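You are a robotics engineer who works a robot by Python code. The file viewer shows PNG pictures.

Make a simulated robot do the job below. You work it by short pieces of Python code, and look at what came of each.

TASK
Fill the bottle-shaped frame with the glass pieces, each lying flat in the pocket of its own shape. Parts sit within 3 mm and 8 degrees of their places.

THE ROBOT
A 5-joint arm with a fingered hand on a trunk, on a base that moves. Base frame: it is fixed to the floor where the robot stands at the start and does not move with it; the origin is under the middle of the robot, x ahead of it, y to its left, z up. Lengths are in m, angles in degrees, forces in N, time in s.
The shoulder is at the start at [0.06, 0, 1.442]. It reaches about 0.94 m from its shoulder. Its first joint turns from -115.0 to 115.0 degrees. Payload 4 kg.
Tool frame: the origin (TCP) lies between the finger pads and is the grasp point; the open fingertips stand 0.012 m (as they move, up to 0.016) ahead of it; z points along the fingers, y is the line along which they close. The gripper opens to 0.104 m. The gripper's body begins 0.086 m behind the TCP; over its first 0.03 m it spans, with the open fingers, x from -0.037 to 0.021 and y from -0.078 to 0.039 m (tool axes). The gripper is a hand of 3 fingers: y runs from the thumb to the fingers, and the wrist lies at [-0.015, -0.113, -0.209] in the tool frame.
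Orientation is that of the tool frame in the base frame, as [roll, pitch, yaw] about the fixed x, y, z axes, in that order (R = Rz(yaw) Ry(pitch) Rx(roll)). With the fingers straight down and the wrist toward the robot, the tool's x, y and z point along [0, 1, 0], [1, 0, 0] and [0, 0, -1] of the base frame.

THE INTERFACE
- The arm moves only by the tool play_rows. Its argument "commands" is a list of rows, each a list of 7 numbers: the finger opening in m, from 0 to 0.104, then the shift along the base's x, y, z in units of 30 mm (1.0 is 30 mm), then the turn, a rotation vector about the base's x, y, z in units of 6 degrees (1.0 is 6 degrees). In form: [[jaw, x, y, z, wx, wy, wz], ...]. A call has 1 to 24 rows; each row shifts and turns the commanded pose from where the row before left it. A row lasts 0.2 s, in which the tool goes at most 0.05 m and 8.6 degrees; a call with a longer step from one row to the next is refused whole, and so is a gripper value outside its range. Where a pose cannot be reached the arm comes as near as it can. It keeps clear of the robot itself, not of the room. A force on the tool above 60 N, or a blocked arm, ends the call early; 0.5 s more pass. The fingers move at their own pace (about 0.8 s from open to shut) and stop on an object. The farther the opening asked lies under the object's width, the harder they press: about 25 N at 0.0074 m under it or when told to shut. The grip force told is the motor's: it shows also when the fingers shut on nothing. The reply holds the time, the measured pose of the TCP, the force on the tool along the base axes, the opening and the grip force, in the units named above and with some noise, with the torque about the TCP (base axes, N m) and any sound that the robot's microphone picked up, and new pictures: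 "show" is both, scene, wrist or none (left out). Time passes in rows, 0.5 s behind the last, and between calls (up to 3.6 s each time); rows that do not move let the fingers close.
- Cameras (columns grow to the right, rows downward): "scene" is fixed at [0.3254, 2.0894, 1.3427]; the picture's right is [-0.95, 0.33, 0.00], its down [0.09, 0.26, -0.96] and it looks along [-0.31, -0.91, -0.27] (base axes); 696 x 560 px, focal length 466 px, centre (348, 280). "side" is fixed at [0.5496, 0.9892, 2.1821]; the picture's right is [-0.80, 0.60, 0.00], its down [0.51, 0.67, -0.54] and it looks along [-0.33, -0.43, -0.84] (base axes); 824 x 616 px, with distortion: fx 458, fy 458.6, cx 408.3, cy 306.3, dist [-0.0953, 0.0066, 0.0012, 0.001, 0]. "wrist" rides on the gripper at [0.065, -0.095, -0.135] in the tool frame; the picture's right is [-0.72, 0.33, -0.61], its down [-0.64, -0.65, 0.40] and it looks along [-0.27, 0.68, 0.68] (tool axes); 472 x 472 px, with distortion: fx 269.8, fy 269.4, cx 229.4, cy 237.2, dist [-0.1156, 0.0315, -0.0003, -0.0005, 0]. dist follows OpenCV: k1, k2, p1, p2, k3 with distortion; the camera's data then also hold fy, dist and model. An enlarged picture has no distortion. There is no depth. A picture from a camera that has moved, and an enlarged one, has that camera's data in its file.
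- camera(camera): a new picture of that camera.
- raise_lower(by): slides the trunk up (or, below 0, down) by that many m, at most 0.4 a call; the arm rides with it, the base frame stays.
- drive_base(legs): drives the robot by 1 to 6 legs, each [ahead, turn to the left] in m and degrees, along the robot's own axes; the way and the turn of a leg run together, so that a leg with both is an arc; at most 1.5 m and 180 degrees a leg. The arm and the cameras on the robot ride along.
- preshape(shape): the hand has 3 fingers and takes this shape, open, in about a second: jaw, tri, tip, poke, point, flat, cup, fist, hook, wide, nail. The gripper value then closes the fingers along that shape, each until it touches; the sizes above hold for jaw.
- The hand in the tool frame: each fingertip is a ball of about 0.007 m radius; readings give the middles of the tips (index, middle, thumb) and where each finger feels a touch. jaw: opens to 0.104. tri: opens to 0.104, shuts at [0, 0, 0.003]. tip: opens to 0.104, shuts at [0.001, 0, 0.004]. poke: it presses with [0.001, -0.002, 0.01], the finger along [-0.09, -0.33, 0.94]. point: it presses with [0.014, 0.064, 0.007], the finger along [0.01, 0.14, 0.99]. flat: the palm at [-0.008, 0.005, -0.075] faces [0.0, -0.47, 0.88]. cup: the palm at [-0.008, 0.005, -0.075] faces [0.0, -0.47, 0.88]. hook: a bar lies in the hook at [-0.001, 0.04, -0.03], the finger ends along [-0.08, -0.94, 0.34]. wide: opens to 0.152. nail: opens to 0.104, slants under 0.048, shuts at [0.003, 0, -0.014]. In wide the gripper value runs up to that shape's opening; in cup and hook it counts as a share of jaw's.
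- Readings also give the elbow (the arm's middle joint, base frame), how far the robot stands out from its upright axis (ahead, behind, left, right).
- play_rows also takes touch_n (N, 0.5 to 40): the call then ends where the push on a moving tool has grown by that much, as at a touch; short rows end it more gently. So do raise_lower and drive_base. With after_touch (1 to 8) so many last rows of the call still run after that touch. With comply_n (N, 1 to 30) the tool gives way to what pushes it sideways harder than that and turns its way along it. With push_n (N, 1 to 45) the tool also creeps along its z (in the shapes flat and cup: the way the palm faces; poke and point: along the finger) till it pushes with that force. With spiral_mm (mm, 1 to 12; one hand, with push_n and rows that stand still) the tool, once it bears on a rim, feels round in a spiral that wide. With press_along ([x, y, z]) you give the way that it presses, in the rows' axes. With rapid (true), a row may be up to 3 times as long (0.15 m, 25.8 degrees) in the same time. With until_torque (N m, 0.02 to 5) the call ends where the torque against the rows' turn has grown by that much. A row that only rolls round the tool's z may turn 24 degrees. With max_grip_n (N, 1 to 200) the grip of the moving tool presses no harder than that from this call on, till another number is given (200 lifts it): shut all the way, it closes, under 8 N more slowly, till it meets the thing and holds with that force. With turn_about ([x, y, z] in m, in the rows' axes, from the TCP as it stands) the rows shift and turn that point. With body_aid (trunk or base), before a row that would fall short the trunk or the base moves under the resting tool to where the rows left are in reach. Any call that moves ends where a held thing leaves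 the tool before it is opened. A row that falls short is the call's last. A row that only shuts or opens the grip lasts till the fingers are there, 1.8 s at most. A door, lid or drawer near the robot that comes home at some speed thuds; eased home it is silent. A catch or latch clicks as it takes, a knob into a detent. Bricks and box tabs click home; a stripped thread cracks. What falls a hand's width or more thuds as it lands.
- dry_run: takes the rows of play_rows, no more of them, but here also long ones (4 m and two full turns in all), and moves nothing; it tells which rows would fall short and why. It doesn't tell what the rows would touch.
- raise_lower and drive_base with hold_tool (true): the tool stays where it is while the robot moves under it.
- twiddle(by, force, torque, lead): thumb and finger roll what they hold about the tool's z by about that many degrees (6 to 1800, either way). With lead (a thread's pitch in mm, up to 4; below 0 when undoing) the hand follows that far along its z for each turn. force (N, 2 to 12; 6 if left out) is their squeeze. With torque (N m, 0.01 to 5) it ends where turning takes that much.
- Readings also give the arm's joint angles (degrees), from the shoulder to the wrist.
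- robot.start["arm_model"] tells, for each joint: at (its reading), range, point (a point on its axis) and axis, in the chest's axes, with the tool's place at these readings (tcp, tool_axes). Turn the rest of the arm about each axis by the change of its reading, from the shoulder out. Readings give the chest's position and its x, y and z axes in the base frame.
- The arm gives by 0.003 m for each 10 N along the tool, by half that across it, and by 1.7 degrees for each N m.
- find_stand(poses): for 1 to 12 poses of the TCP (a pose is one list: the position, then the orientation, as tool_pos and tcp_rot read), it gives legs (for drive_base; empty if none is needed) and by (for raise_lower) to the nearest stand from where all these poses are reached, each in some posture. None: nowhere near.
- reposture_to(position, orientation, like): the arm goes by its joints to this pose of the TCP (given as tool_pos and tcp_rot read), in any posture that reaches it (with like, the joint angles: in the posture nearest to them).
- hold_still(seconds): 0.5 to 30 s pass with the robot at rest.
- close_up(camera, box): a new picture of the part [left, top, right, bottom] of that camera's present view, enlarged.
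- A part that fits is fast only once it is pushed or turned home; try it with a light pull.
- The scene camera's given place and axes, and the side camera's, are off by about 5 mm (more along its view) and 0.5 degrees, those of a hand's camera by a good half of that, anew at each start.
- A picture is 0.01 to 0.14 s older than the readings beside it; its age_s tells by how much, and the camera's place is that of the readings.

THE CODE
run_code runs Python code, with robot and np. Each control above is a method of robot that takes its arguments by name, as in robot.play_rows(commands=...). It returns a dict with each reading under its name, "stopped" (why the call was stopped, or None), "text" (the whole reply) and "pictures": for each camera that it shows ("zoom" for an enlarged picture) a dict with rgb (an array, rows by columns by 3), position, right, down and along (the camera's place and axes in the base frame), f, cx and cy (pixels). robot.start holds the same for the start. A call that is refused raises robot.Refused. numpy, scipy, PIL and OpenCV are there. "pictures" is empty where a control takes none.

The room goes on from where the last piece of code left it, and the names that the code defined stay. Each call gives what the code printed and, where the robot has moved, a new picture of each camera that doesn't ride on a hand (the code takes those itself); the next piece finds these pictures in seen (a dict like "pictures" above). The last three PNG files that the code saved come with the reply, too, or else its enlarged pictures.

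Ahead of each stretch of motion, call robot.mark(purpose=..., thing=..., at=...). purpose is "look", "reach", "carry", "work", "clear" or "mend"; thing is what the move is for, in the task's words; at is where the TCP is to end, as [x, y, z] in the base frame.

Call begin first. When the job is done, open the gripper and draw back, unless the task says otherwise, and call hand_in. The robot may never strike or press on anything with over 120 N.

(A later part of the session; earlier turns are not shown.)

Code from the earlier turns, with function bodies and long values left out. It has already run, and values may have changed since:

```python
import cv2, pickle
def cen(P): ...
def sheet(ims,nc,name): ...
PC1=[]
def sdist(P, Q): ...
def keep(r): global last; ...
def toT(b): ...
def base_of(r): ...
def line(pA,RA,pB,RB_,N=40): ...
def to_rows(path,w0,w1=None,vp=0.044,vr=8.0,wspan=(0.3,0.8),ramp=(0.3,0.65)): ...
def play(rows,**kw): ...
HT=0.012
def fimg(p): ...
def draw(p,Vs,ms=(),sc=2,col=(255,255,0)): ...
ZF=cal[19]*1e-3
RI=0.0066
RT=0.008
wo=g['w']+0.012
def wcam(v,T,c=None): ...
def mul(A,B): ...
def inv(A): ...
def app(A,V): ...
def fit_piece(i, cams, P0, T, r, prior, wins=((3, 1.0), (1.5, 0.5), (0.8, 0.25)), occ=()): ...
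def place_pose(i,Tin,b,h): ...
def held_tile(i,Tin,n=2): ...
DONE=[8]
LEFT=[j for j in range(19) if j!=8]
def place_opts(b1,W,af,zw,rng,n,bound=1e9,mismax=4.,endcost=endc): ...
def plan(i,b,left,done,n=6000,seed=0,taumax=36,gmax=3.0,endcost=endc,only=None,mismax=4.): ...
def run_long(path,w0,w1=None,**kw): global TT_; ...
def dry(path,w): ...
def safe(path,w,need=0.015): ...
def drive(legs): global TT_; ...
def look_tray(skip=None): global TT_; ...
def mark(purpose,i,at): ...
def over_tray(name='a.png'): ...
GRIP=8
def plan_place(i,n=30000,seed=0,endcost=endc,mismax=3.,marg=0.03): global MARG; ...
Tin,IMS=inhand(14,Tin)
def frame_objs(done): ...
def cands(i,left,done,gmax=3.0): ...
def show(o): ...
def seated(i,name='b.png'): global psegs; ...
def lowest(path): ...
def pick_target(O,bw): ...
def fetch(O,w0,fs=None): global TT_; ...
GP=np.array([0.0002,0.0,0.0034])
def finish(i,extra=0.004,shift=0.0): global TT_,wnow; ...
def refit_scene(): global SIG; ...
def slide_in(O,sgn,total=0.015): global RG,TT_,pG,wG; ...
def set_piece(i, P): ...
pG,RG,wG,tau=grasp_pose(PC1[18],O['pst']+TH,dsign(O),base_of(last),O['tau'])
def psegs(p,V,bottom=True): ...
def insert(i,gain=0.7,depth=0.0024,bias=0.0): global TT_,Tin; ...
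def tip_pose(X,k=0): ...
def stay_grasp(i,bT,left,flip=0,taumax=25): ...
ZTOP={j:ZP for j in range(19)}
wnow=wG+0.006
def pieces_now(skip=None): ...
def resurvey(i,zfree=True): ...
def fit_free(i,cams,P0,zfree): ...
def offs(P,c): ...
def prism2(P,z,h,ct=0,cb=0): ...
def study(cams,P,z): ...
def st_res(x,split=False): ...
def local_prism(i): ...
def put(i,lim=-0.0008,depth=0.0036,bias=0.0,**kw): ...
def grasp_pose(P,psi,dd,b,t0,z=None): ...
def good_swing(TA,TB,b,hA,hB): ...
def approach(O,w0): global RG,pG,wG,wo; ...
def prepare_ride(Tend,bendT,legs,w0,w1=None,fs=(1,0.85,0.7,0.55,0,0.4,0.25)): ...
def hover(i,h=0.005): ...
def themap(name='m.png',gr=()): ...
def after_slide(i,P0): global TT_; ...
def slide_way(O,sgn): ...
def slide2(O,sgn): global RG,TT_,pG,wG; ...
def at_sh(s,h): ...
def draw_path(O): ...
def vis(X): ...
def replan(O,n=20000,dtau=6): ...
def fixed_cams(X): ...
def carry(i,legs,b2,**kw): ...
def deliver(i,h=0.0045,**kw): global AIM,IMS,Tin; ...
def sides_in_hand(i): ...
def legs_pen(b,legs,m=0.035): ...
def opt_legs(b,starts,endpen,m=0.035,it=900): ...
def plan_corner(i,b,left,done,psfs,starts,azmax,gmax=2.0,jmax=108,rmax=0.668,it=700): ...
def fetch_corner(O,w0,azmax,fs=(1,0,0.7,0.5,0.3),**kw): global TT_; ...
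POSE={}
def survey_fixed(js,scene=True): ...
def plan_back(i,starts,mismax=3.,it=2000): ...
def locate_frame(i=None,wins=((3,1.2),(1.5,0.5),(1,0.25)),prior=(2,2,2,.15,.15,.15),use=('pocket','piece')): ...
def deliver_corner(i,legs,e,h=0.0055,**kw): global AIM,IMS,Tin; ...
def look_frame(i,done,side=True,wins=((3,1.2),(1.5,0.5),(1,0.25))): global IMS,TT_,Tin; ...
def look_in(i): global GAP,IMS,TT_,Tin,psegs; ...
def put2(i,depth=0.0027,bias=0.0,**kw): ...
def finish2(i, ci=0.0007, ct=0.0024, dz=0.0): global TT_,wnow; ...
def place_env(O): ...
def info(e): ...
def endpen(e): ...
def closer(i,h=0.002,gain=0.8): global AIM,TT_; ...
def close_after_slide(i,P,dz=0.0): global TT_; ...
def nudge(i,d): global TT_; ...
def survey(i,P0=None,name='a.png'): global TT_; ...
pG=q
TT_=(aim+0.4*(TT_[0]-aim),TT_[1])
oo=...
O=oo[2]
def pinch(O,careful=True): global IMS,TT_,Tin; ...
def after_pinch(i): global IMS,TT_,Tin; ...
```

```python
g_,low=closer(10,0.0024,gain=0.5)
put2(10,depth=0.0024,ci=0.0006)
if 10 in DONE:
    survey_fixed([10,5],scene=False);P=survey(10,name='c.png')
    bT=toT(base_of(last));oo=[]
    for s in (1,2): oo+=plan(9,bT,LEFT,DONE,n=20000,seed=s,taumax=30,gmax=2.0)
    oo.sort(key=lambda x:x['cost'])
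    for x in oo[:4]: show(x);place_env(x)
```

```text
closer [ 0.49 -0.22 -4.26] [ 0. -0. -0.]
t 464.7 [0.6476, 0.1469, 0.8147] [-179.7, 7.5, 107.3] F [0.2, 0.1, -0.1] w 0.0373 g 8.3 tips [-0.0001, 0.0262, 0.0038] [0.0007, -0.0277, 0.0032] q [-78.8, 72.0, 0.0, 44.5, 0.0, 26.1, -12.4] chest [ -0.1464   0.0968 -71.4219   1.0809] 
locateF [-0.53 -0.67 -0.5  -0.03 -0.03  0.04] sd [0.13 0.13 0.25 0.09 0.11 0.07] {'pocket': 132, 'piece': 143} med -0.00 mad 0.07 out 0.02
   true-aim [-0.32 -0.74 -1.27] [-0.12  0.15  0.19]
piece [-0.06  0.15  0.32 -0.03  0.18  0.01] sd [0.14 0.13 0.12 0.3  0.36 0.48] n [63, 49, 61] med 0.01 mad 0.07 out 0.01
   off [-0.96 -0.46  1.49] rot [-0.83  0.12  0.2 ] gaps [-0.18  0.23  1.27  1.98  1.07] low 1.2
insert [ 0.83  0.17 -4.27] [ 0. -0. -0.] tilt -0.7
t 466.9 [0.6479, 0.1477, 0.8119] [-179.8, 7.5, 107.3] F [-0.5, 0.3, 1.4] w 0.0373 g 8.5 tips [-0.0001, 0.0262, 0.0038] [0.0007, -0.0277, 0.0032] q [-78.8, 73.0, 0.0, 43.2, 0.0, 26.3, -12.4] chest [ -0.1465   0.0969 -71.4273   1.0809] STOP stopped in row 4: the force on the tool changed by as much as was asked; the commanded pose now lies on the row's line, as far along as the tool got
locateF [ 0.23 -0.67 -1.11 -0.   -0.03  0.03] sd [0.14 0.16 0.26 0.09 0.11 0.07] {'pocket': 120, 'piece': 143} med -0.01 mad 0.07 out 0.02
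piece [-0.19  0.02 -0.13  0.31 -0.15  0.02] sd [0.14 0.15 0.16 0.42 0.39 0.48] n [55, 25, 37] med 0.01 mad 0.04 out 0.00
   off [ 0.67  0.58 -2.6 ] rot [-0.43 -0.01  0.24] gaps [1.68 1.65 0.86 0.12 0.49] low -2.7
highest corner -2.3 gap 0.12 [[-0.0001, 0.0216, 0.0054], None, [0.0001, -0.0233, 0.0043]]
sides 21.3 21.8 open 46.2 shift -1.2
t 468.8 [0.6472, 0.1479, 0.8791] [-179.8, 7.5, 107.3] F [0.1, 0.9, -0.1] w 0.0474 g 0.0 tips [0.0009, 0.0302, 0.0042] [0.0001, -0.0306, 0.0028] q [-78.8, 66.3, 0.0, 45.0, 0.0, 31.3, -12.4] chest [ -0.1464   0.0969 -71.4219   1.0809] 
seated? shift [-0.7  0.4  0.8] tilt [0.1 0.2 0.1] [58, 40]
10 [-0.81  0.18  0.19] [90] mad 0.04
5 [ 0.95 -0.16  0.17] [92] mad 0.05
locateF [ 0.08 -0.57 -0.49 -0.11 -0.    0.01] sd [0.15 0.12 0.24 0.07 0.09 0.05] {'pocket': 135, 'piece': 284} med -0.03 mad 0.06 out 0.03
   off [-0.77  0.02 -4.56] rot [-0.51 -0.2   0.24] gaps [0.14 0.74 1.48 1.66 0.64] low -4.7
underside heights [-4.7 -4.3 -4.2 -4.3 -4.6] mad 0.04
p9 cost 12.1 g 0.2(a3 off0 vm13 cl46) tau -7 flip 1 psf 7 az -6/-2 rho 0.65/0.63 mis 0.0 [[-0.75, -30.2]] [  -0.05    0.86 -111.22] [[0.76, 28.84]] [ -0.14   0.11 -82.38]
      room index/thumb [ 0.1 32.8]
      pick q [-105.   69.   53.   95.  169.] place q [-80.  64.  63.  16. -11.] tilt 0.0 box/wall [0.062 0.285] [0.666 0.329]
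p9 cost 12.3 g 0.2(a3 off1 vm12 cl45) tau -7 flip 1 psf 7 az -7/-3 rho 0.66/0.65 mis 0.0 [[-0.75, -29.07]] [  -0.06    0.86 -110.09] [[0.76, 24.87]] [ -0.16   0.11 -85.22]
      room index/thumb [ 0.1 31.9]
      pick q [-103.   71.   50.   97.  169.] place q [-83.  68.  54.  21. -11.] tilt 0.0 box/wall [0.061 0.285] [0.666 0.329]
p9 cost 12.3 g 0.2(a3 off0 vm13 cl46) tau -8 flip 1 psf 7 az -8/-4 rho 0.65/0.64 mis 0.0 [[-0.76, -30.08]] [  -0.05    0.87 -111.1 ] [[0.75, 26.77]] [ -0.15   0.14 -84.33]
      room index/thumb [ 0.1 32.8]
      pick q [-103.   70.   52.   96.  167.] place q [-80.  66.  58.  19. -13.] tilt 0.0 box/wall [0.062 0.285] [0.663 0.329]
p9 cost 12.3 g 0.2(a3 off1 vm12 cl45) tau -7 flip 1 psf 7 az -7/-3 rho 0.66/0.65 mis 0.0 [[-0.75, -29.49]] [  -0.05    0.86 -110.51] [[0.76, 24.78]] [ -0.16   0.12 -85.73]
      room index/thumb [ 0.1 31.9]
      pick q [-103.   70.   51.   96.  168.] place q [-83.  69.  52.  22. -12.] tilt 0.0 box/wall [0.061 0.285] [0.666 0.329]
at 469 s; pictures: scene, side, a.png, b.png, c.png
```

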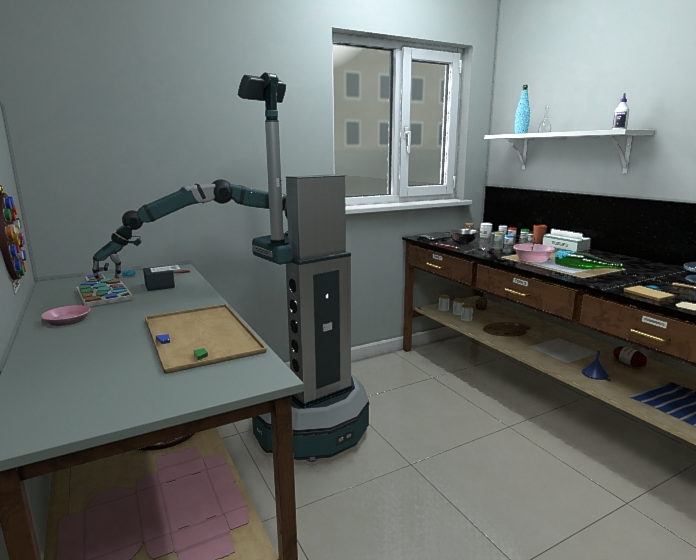

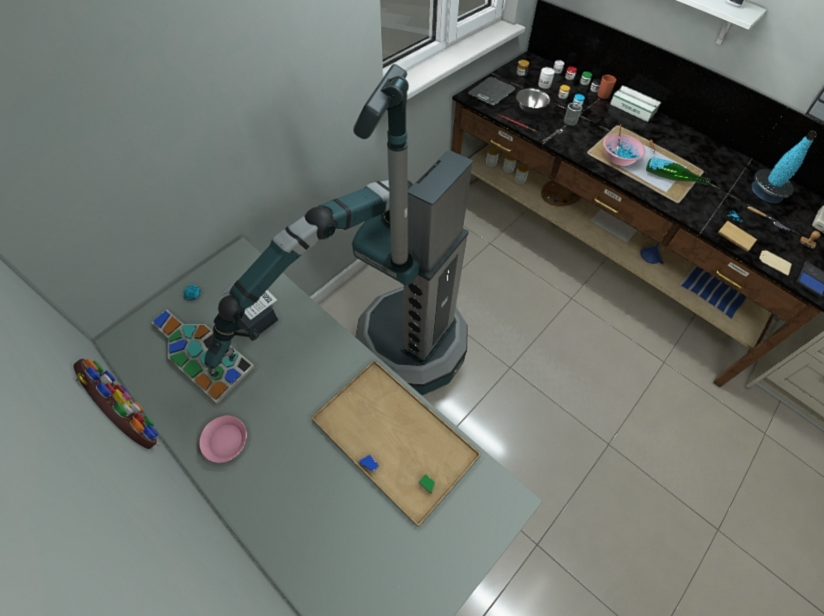

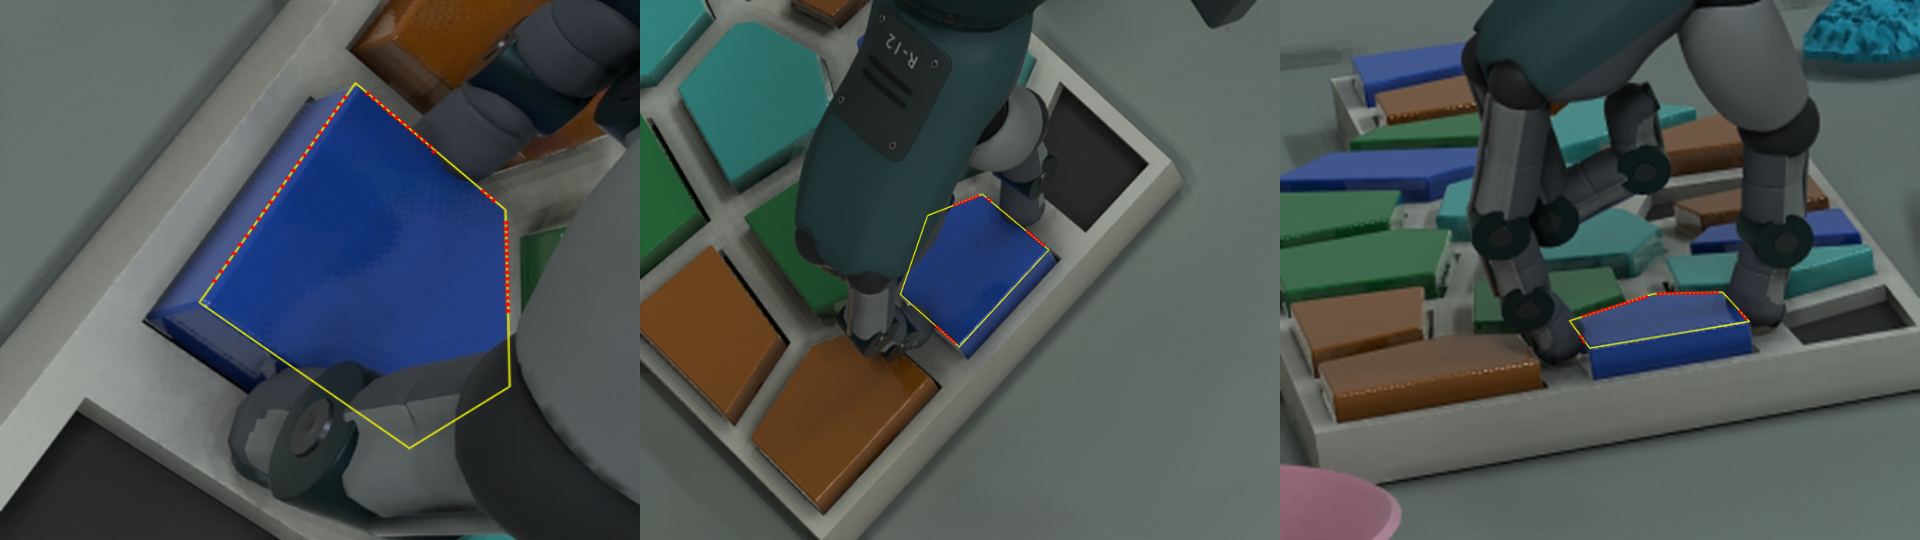

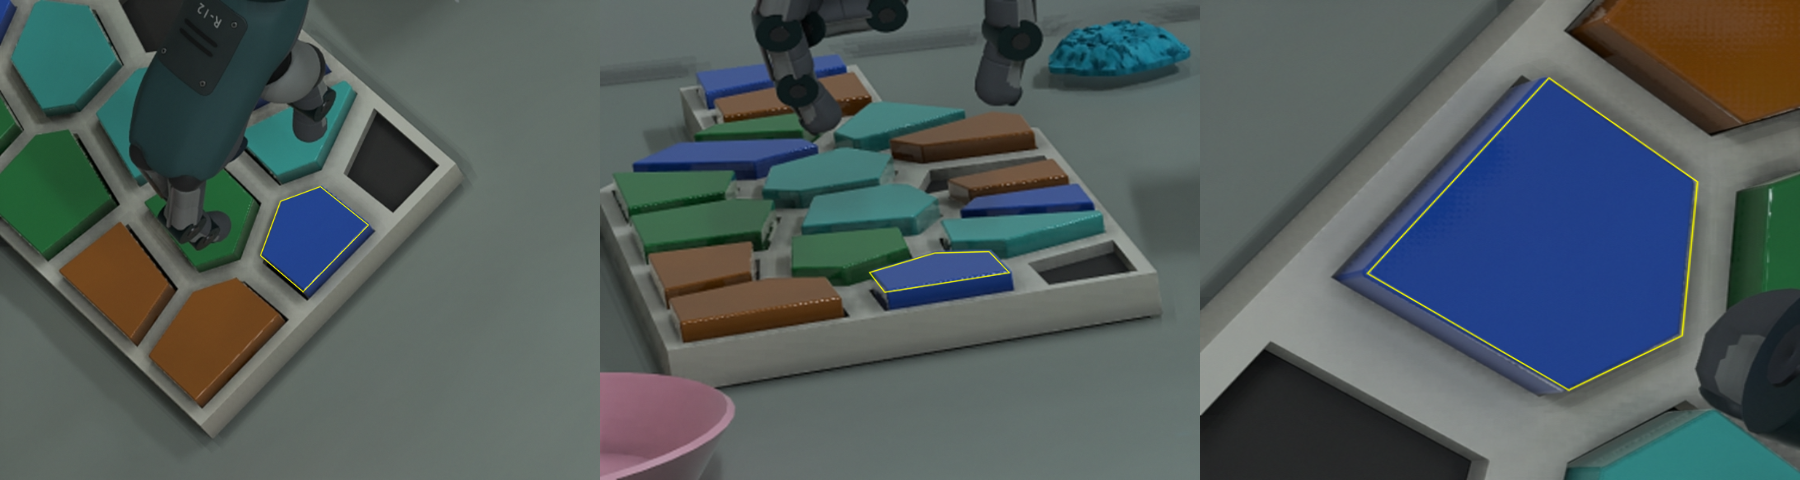

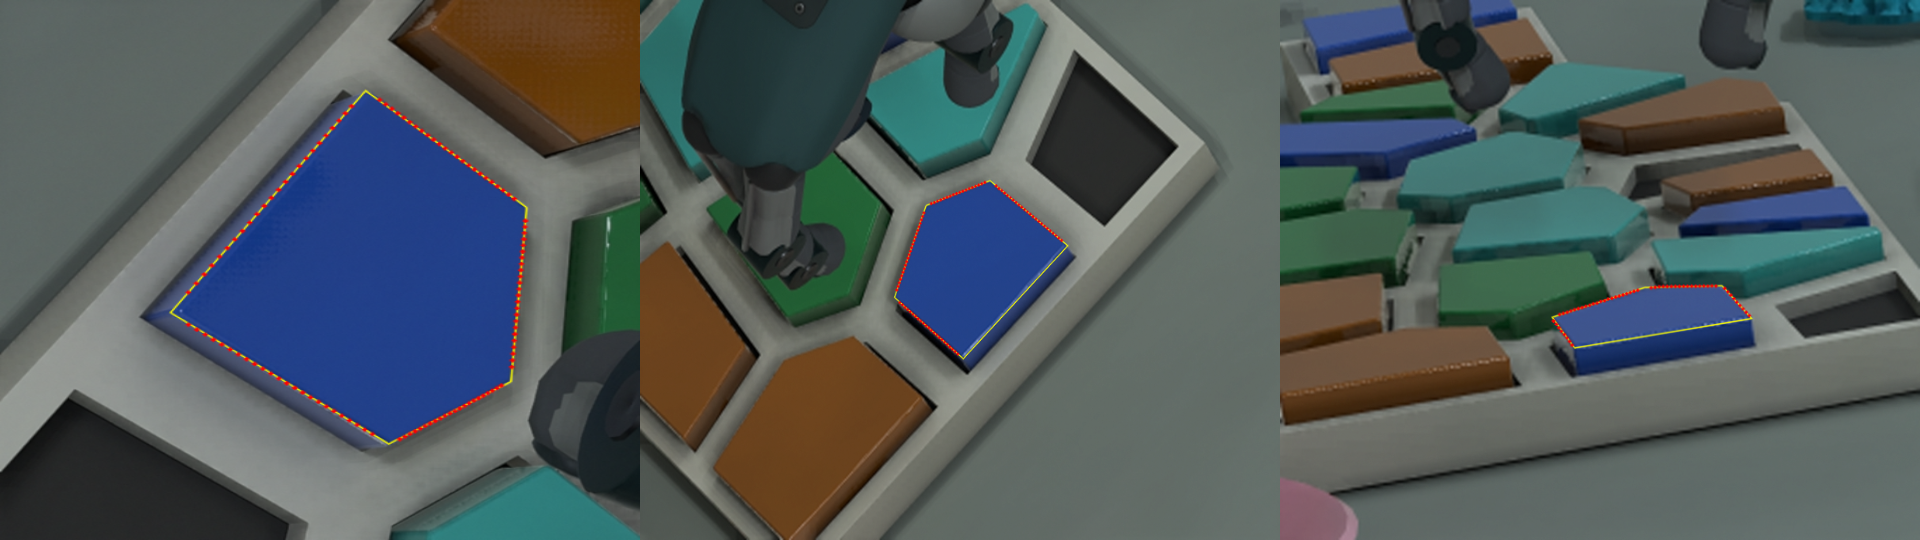

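```python
import inspect
O=oo[1]; fetch(O,wnow)
```

```text
ride f 0.5 z 0.878 box 0.13 wall 0.31
   q min [-88.  60.  45.  31. -12.] max [-79.  66.  53.  67.  78.] box 0.105 wall 0.233 every row is in reach
t 472.6 [0.4967, 0.2613, 0.8781] [-142.9, 0.1, 28.2] F [0.0, 0.4, 0.1] w 0.0474 g 0.0 tips [0.0009, 0.0302, 0.0042] [0.0001, -0.0306, 0.0028] q [-87.8, 60.0, 0.0, 52.9, 0.0, 67.1, 78.2] chest [ -0.1464   0.0969 -71.4219   1.0809] 
   read-aim [-0.97  0.04  0.1 ] [0.06 0.07 0.01]
t 476.5 [0.4461, 0.6674, 0.878] [-143.0, 0.1, -1.1] F [-0.7, 0.2, 0.0] w 0.0474 g 0.0 tips [0.0009, 0.0302, 0.0042] [0.0001, -0.0306, 0.0028] q [-87.9, 60.2, 0.0, 52.7, 0.0, 67.2, 78.3] chest [  -0.1956    0.8382 -100.7604    1.0823] 
   landed [  -0.053    0.859 -110.36 ] error [ 3. -1.] -0.3 clear 0.047
grasp tau -6.9 w 31.0 open 46.2 [-104.   70.   51.   96.  169.]
   q min [-104.   58.   52.   67.   78.] max [-88.  68.  56.  98. 169.] box 0.534 wall 0.308 every row is in reach
t 480.0 [0.3331, 0.7991, 0.8151] [179.9, 6.9, -77.9] F [0.3, -0.4, 0.4] w 0.0474 g 0.0 tips [0.0009, 0.0302, 0.0042] [0.0001, -0.0306, 0.0028] q [-103.8, 68.3, 0.0, 52.0, 0.0, 97.2, 168.6] chest [  -0.1968    0.8377 -100.7661    1.0815] 
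   read-aim [-0.3   0.07 -0.73] [-0.03  0.09  0.11]
locate [-0.22  0.04 -0.19 -0.01 -0.    0.  ] sd [0.49 0.27 0.65 0.12 0.12 0.12] n 51 med -0.02 mad 0.06 out 0.00
   true-aim [-0.92  0.73 -1.21]
at 480 s; pictures: scene, side, a.png
```

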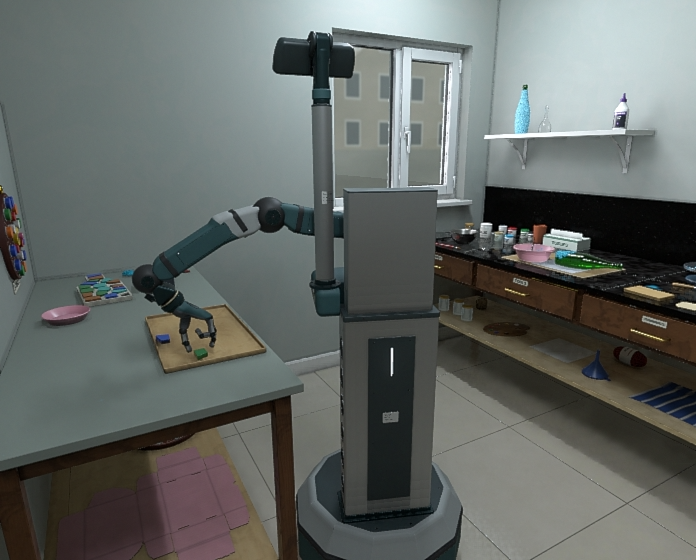

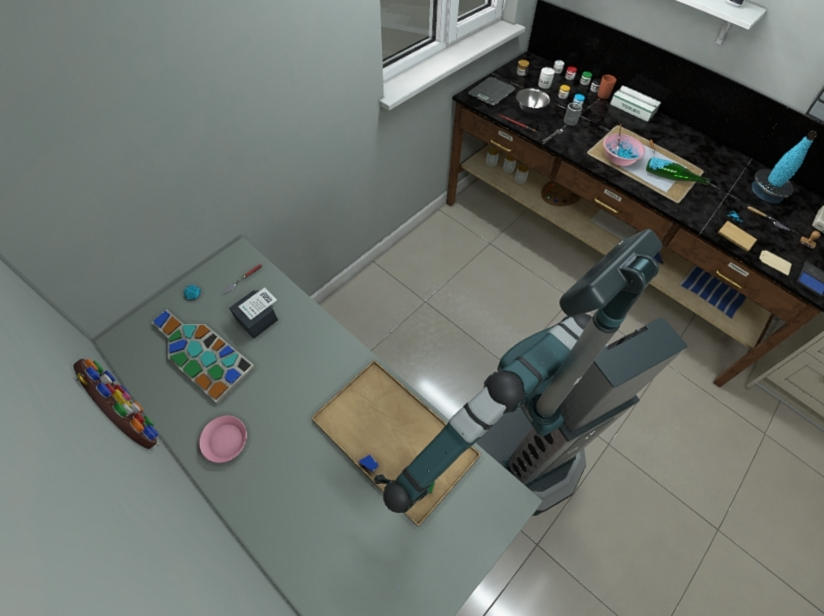

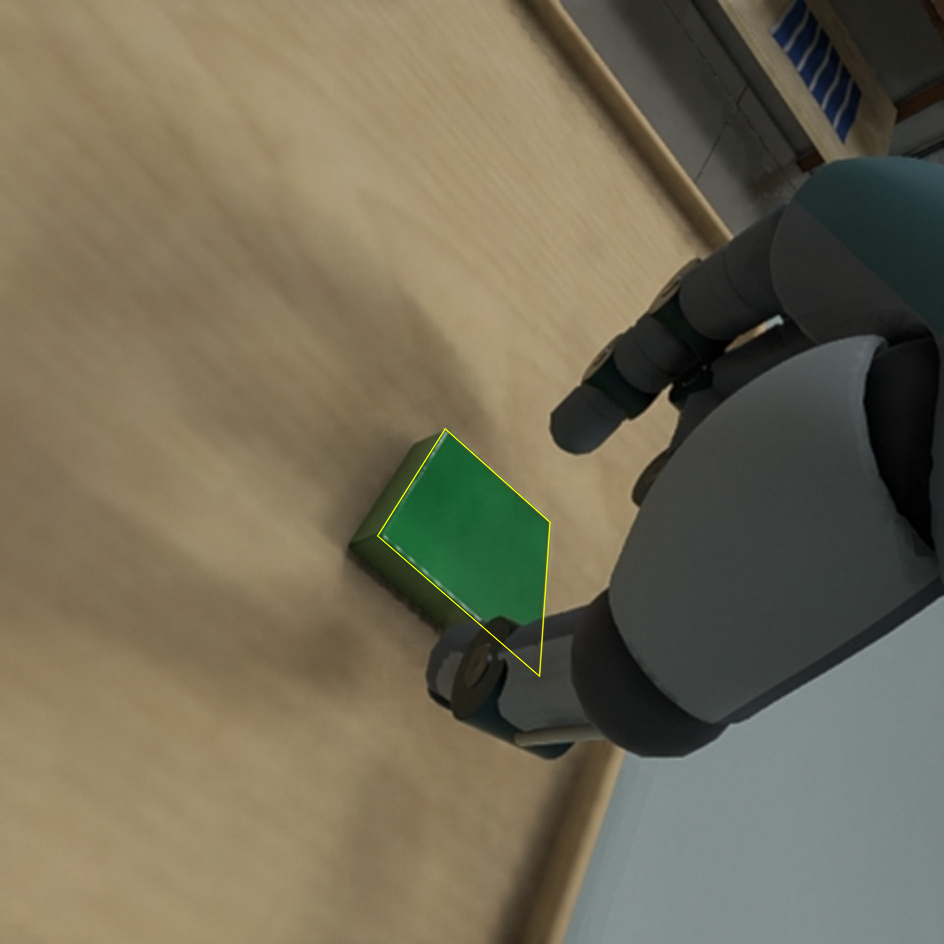

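```python
pinch(O)
```

```text
t 480.8 [0.3336, 0.7997, 0.8009] [179.9, 6.9, -77.9] F [-0.6, -0.6, -0.8] w 0.0474 g 0.1 tips [0.0009, 0.0302, 0.0042] [0.0001, -0.0306, 0.0028] q [-103.8, 70.1, 0.0, 51.0, 0.0, 96.4, 168.6] chest [  -0.1967    0.8377 -100.7661    1.0815] 
locate [-0.24 -0.03 -0.05 -0.01  0.    0.  ] sd [0.54 0.27 0.63 0.12 0.12 0.12] n 50 med -0.00 mad 0.06 out 0.00
   true-aim [-0.26  0.74  0.52]
t 482.5 [0.3336, 0.7997, 0.801] [179.9, 6.9, -77.9] F [-0.3, 0.2, -0.1] w 0.0288 g 7.5 tips [0.0012, 0.0209, 0.0042] [0.0006, -0.021, 0.0034] q [-103.8, 70.0, 0.0, 51.1, 0.0, 96.4, 168.6] chest [  -0.1967    0.8377 -100.7661    1.0815] 
   touch [[0.001, 0.0161, 0.0039], None, [0.0, -0.0145, 0.0026]]
no landmarks list index out of range
piece [ 0.8  -0.16 -0.09  0.01 -0.06  0.6 ] sd [0.17 0.15 0.11 0.29 0.36 0.52] n [49, 26, 54] med -0.06 mad 0.06 out 0.01
   pinch height over underside 11.3
at 483 s; pictures: scene, side, c.png
```

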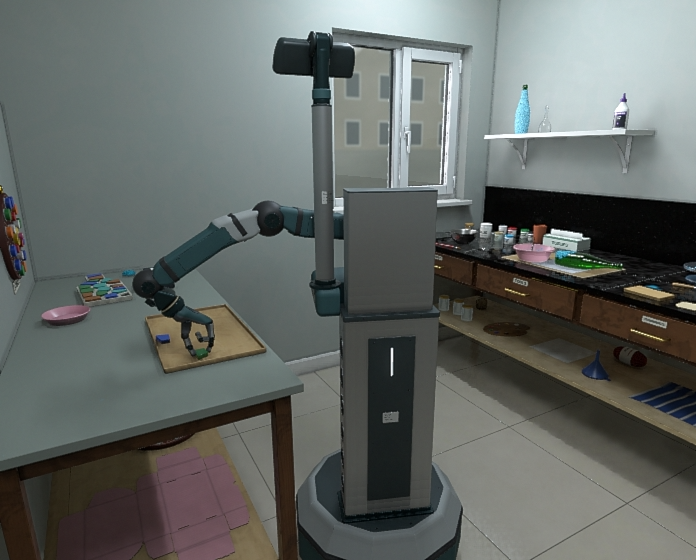

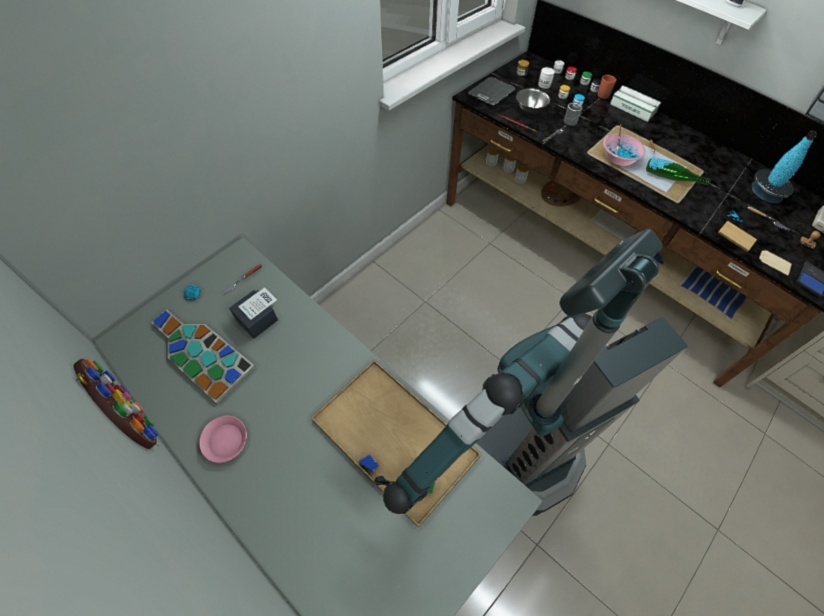

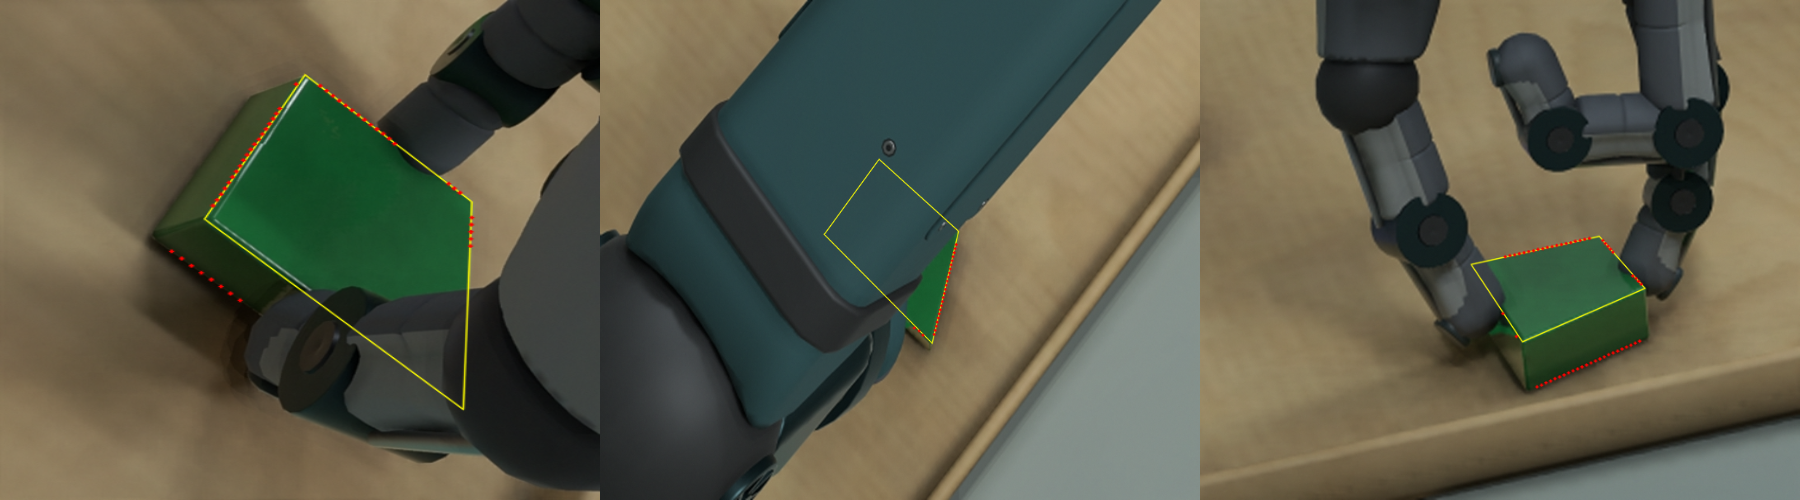

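```python
g_,low=deliver(9,h=0.0052)
```

```text
place plan cost 4.1 az -3.0 rho 0.64 mis 0.1 [[0.751, 26.28]] [ -0.148   0.12  -84.086] clear 0.177
ride f 1 z 0.878 box 0.06 wall 0.29
   q min [-104.   56.   51.   24.  -11.] max [-81.  70.  60.  98. 169.] box 0.437 wall 0.315 every row is in reach
t 488.0 [0.5055, 0.5312, 0.8772] [-179.7, 6.8, 79.2] F [0.3, -0.9, -0.2] w 0.026 g 7.8 tips [0.0001, 0.0202, 0.0042] [0.0006, -0.021, 0.0034] q [-81.0, 59.5, 0.0, 58.5, 0.0, 24.8, -11.3] chest [  -0.1967    0.8377 -100.7661    1.0815] 
t 492.1 [0.6004, 0.1387, 0.8781] [-179.6, 6.8, 105.7] F [-0.8, 0.4, 0.2] w 0.0264 g 8.7 tips [0.0001, 0.0202, 0.0042] [0.0006, -0.021, 0.0034] q [-81.0, 59.4, 0.0, 58.5, 0.0, 24.9, -11.2] chest [ -0.1639   0.102  -74.3057   1.0819] 
   landed [ -0.145   0.128 -83.906] error [3. 8.] 0.2 clear 0.174
locateF [ 0.05 -0.06 -0.59 -0.1  -0.04 -0.  ] sd [0.21 0.17 0.34 0.08 0.11 0.07] {'pocket': 114, 'piece': 131} med -0.03 mad 0.06 out 0.00
   true-aim [ 0.08 -0.42 -0.86] [-0.06 -0.06 -0.03]
piece [-0.6  -0.13 -0.33 -1.   -0.23 -1.12] sd [0.16 0.14 0.12 0.33 0.48 0.58] n [44, 58, 49] med 0.03 mad 0.09 out 0.00
   off [ 1.65  9.1  63.26] rot [-0.98 -0.15 -1.14] gaps [ 4.47  6.78 -3.88 -7.65] low 63.0
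tilt -2.2 [-80.  64.  59.  19. -13.]
   q min [-81.  59.  59.  19. -13.] max [-80.  64.  60.  25. -11.] box 0.061 wall 0.281 every row is in reach
t 493.8 [0.599, 0.1311, 0.8193] [-179.8, 8.0, 106.7] F [0.5, 0.1, -0.3] w 0.0264 g 8.3 tips [0.0001, 0.0202, 0.0042] [0.0006, -0.021, 0.0034] q [-80.5, 64.3, 0.0, 59.4, 0.0, 18.9, -13.2] chest [ -0.1637   0.1018 -74.3057   1.0819] 
   read-aim [0.48 0.82 0.16] [ 0.13  0.01 -0.09]
locateF [ 0.07 -0.43 -0.73 -0.02 -0.    0.03] sd [0.25 0.16 0.31 0.08 0.11 0.08] {'pocket': 46, 'piece': 116} med -0.01 mad 0.07 out 0.00
   true-aim [ 0.21  0.6  -0.68] [ 0.08  0.01 -0.07]
piece [-0.33  0.19  0.32  0.14 -0.09 -0.18] sd [0.15 0.14 0.12 0.33 0.46 0.51] n [52, 43, 48] med -0.02 mad 0.04 out 0.00
   off [-0.11  0.65  4.83] rot [-1.9  -0.67 -0.25] gaps [0.9  1.52 0.77 0.26] low 4.2
at 494 s; pictures: scene, side, a.png
```

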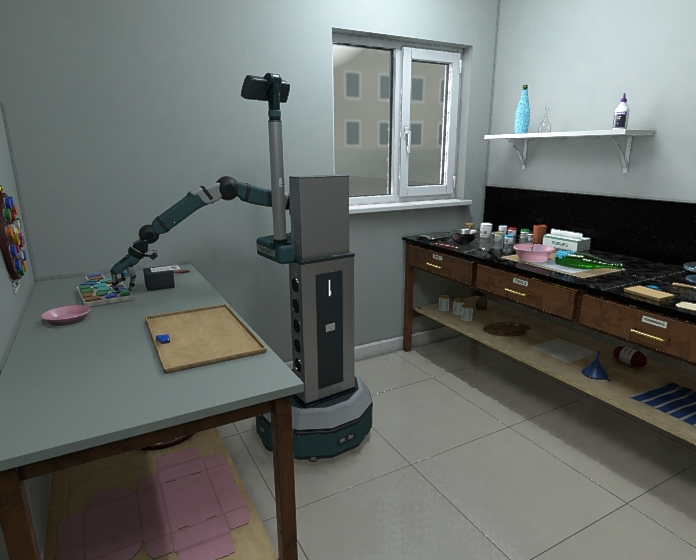

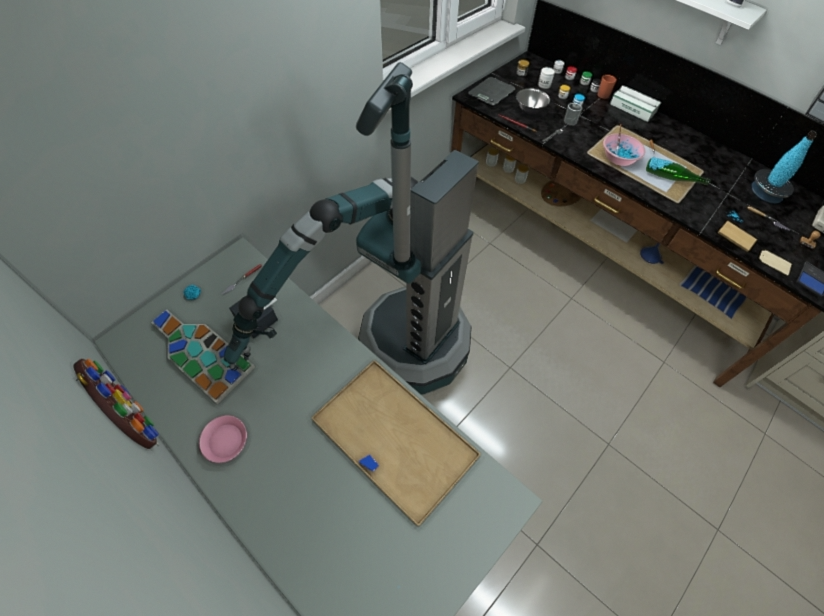

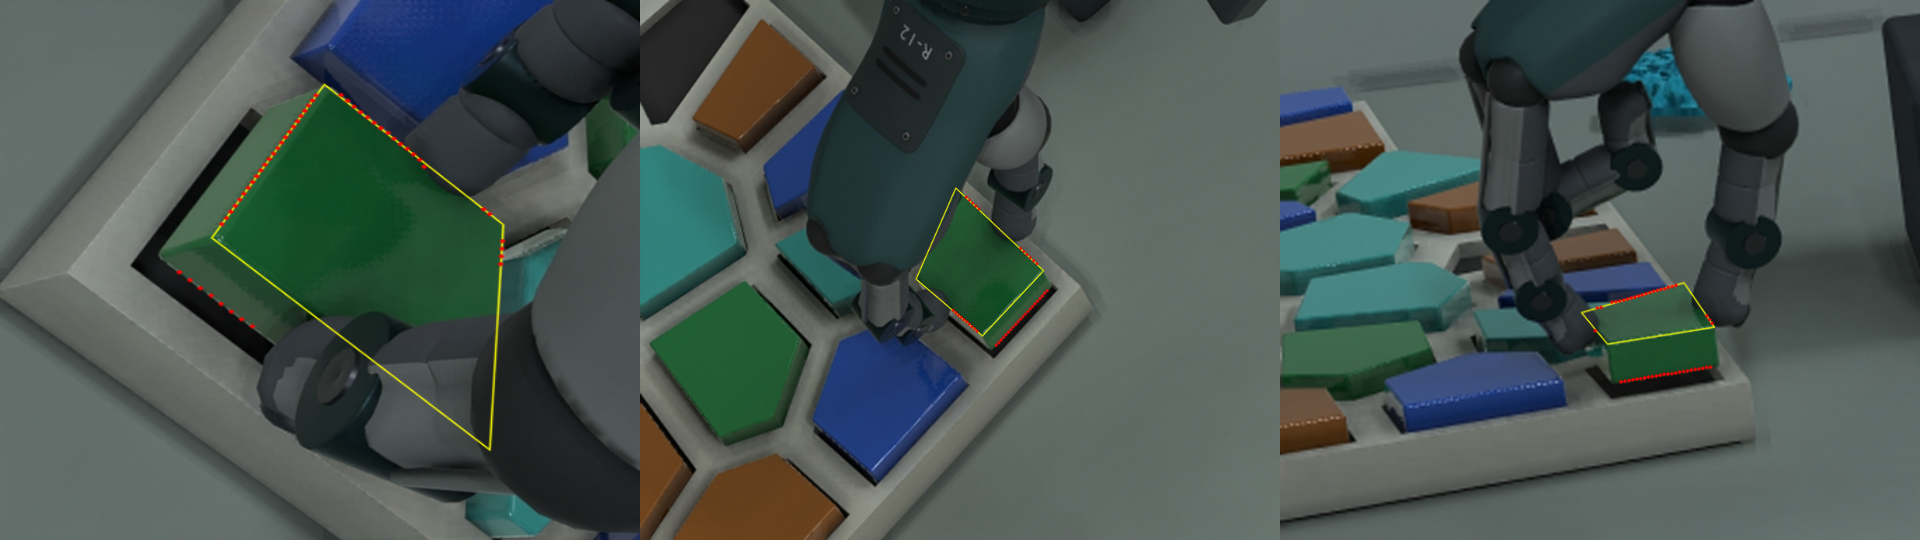

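```python
Tp,tl=place_pose(9,Tin,base_of(last),-0.0023)
for k in (0,2):
    f=np.array(last['fingertips'][k]);X=Tp[0]+Tp[1]@f
    print(k,X,(X[2]-ZF)*1e3)
    for j in DONE:
        V=app(POSE[j],local_prism(j));n=len(V)//2
        d=sdist(V[:n,:2],X[:2]) if True else 0
        if abs(float(np.ravel(d)[0]))<0.02: print('  ',j,np.round(np.ravel(d)[0]*1e3,1),'top',(V[:n,2].mean()-ZF)*1e3)
print(RI,RT)
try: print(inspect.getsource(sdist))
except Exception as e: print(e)
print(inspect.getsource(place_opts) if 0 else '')
```

```text
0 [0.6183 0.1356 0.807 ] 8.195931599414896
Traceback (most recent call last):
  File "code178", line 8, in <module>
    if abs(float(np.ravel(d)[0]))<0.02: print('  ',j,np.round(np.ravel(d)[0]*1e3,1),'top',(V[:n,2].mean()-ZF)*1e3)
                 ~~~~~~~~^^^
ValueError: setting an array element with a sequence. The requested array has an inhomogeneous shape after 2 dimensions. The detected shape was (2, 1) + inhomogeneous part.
at 494 s; pictures: none, as the robot has not moved
```

```python
def pdist(P,x):
    best=9
    for a,b in zip(P,np.roll(P,-1,0)):
        t=np.clip((x-a)@(b-a)/((b-a)@(b-a)),0,1);best=min(best,np.linalg.norm(a+t*(b-a)-x))
    ins=cv2.pointPolygonTest((P*1e3).astype(np.float32),(float(x[0]*1e3),float(x[1]*1e3)),False)>0
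    return -best if ins else best
for k in (0,2):
    f=np.array(last['fingertips'][k]);X=Tp[0]+Tp[1]@f
    print(k,X,(X[2]-ZF)*1e3)
    for j in DONE:
        V=app(POSE[j],local_prism(j));n=len(V)//2
        d=pdist(V[:n,:2],X[:2])
        if d<0.02: print('  ',j,np.round(d*1e3,1),'top',(V[:n,2].mean()-ZF)*1e3)
print(RI,RT)
```

```text
0 [0.6183 0.1356 0.807 ] 8.195931599414896
   10 8.5 top 7.399902603848818
2 [0.5787 0.1242 0.808 ] 9.136350437075947
0.0066 0.008
at 494 s; pictures: none, as the robot has not moved
```

```python
put2(9,depth=0.0023,ci=0.0006)
```

```text
insert [ 0.29 -0.17 -7.54] [-0.  0.  0.] tilt -2.2
t 495.1 [0.5989, 0.1315, 0.8129] [-179.8, 8.0, 106.7] F [-0.2, -1.2, -0.4] w 0.0273 g 8.6 tips [0.0001, 0.0202, 0.0042] [-0.0009, -0.0214, 0.003] q [-80.5, 65.2, 0.0, 58.8, 0.0, 18.5, -13.2] chest [ -0.1639   0.1018 -74.3057   1.0819] 
locateF [ 1.31 -1.13 -0.92 -0.02  0.04  0.01] sd [0.29 0.21 0.32 0.09 0.12 0.11] {'pocket': 8, 'piece': 112} med -0.02 mad 0.05 out 0.00
piece [-0.37 -0.36  0.31 -1.87  0.1   0.97] sd [0.18 0.21 0.17 0.6  0.54 0.63] n [39, 21, 25] med 0.02 mad 0.19 out 0.04
   off [ 0.56 -0.7  -1.92] rot [-3.7  -1.11  0.71] gaps [ 1.05 -0.19  0.46  1.66] low -3.2
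highest corner 0.1 gap -0.19 [[0.0, 0.0144, 0.0038], None, [-0.0005, -0.016, 0.0029]]
NOT RELEASED
at 495 s; pictures: scene, side, a.png
```

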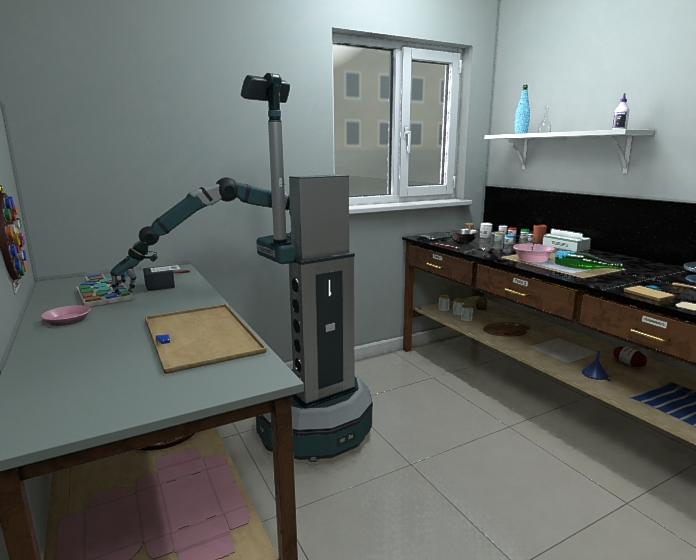

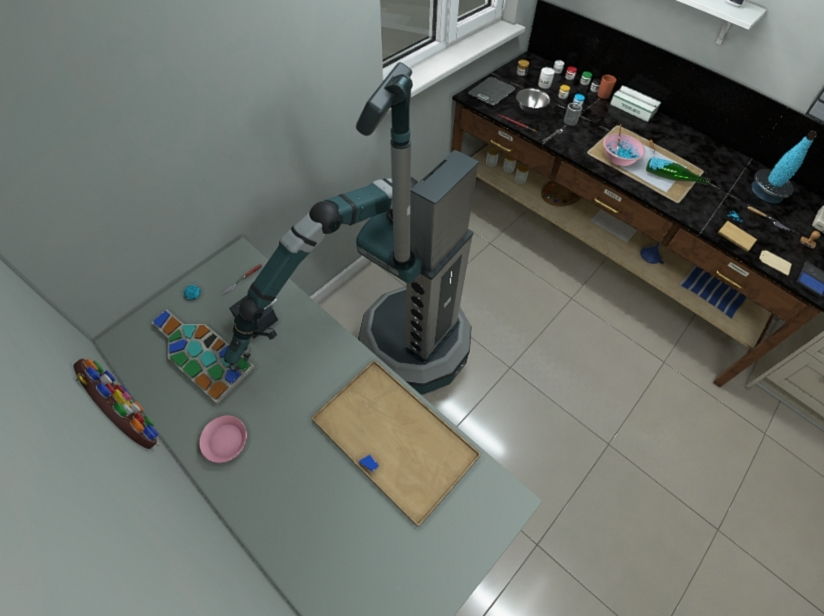

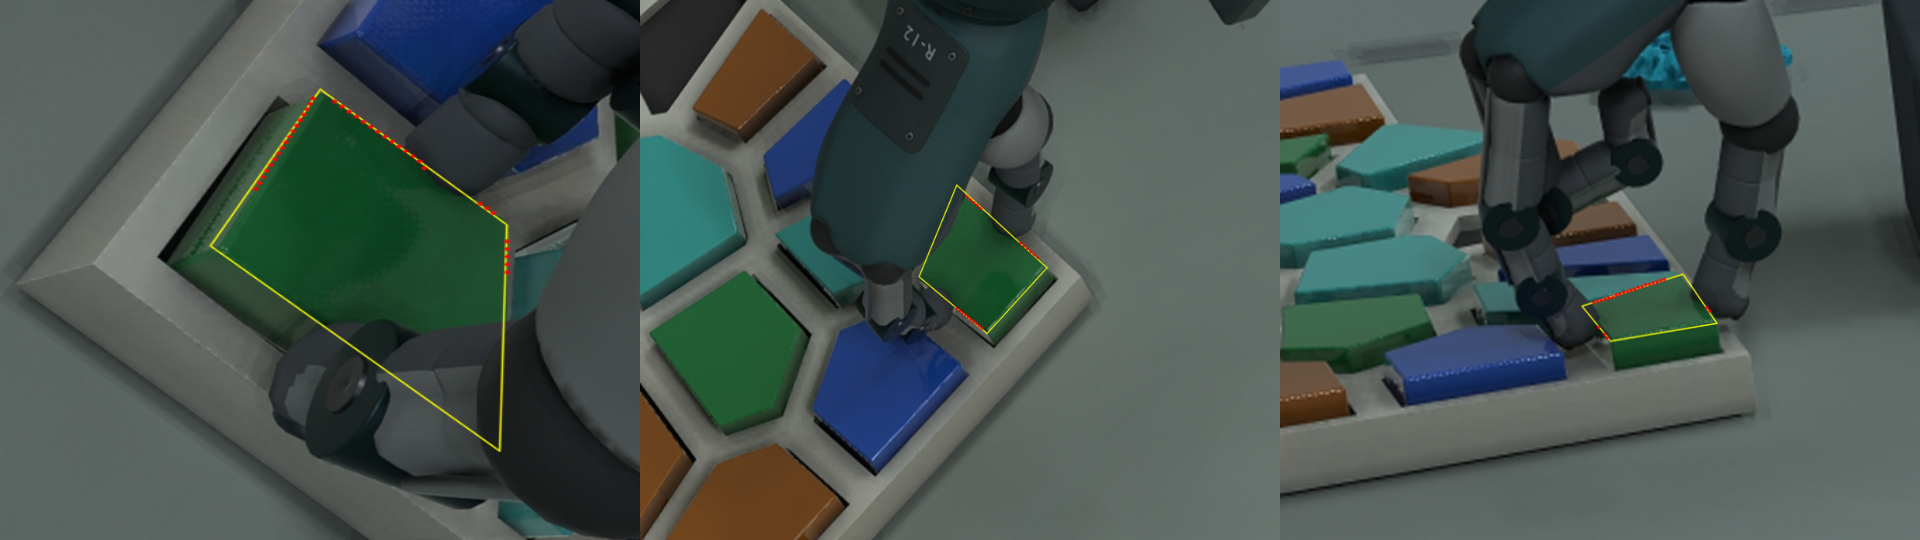

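```python
nudge(9,[-0.5,0.9,0.0])
```

```text
t 495.7 [0.5998, 0.131, 0.811] [-179.8, 8.0, 106.7] F [0.0, -0.3, -1.5] w 0.0265 g 8.1 tips [0.0001, 0.0202, 0.0042] [-0.0004, -0.0213, 0.0027] q [-80.5, 65.1, 0.0, 59.0, 0.0, 18.3, -13.2] chest [ -0.1638   0.1019 -74.3057   1.0819] 
locateF [-0.07 -0.46 -0.6  -0.02  0.03  0.01] sd [0.29 0.22 0.32 0.09 0.12 0.11] {'pocket': 7, 'piece': 110} med -0.01 mad 0.06 out 0.00
piece [ 0.05  0.12 -0.19  1.9  -0.12 -0.01] sd [0.14 0.17 0.16 0.46 0.5  0.46] n [45, 20, 29] med -0.01 mad 0.05 out 0.01
   off [ 0.04  0.18 -2.63] rot [-1.83 -0.68  0.69] gaps [0.8  0.78 0.69 0.64] low -3.3
highest corner -1.6 gap 0.64
at 496 s; pictures: scene, side, a.png
```

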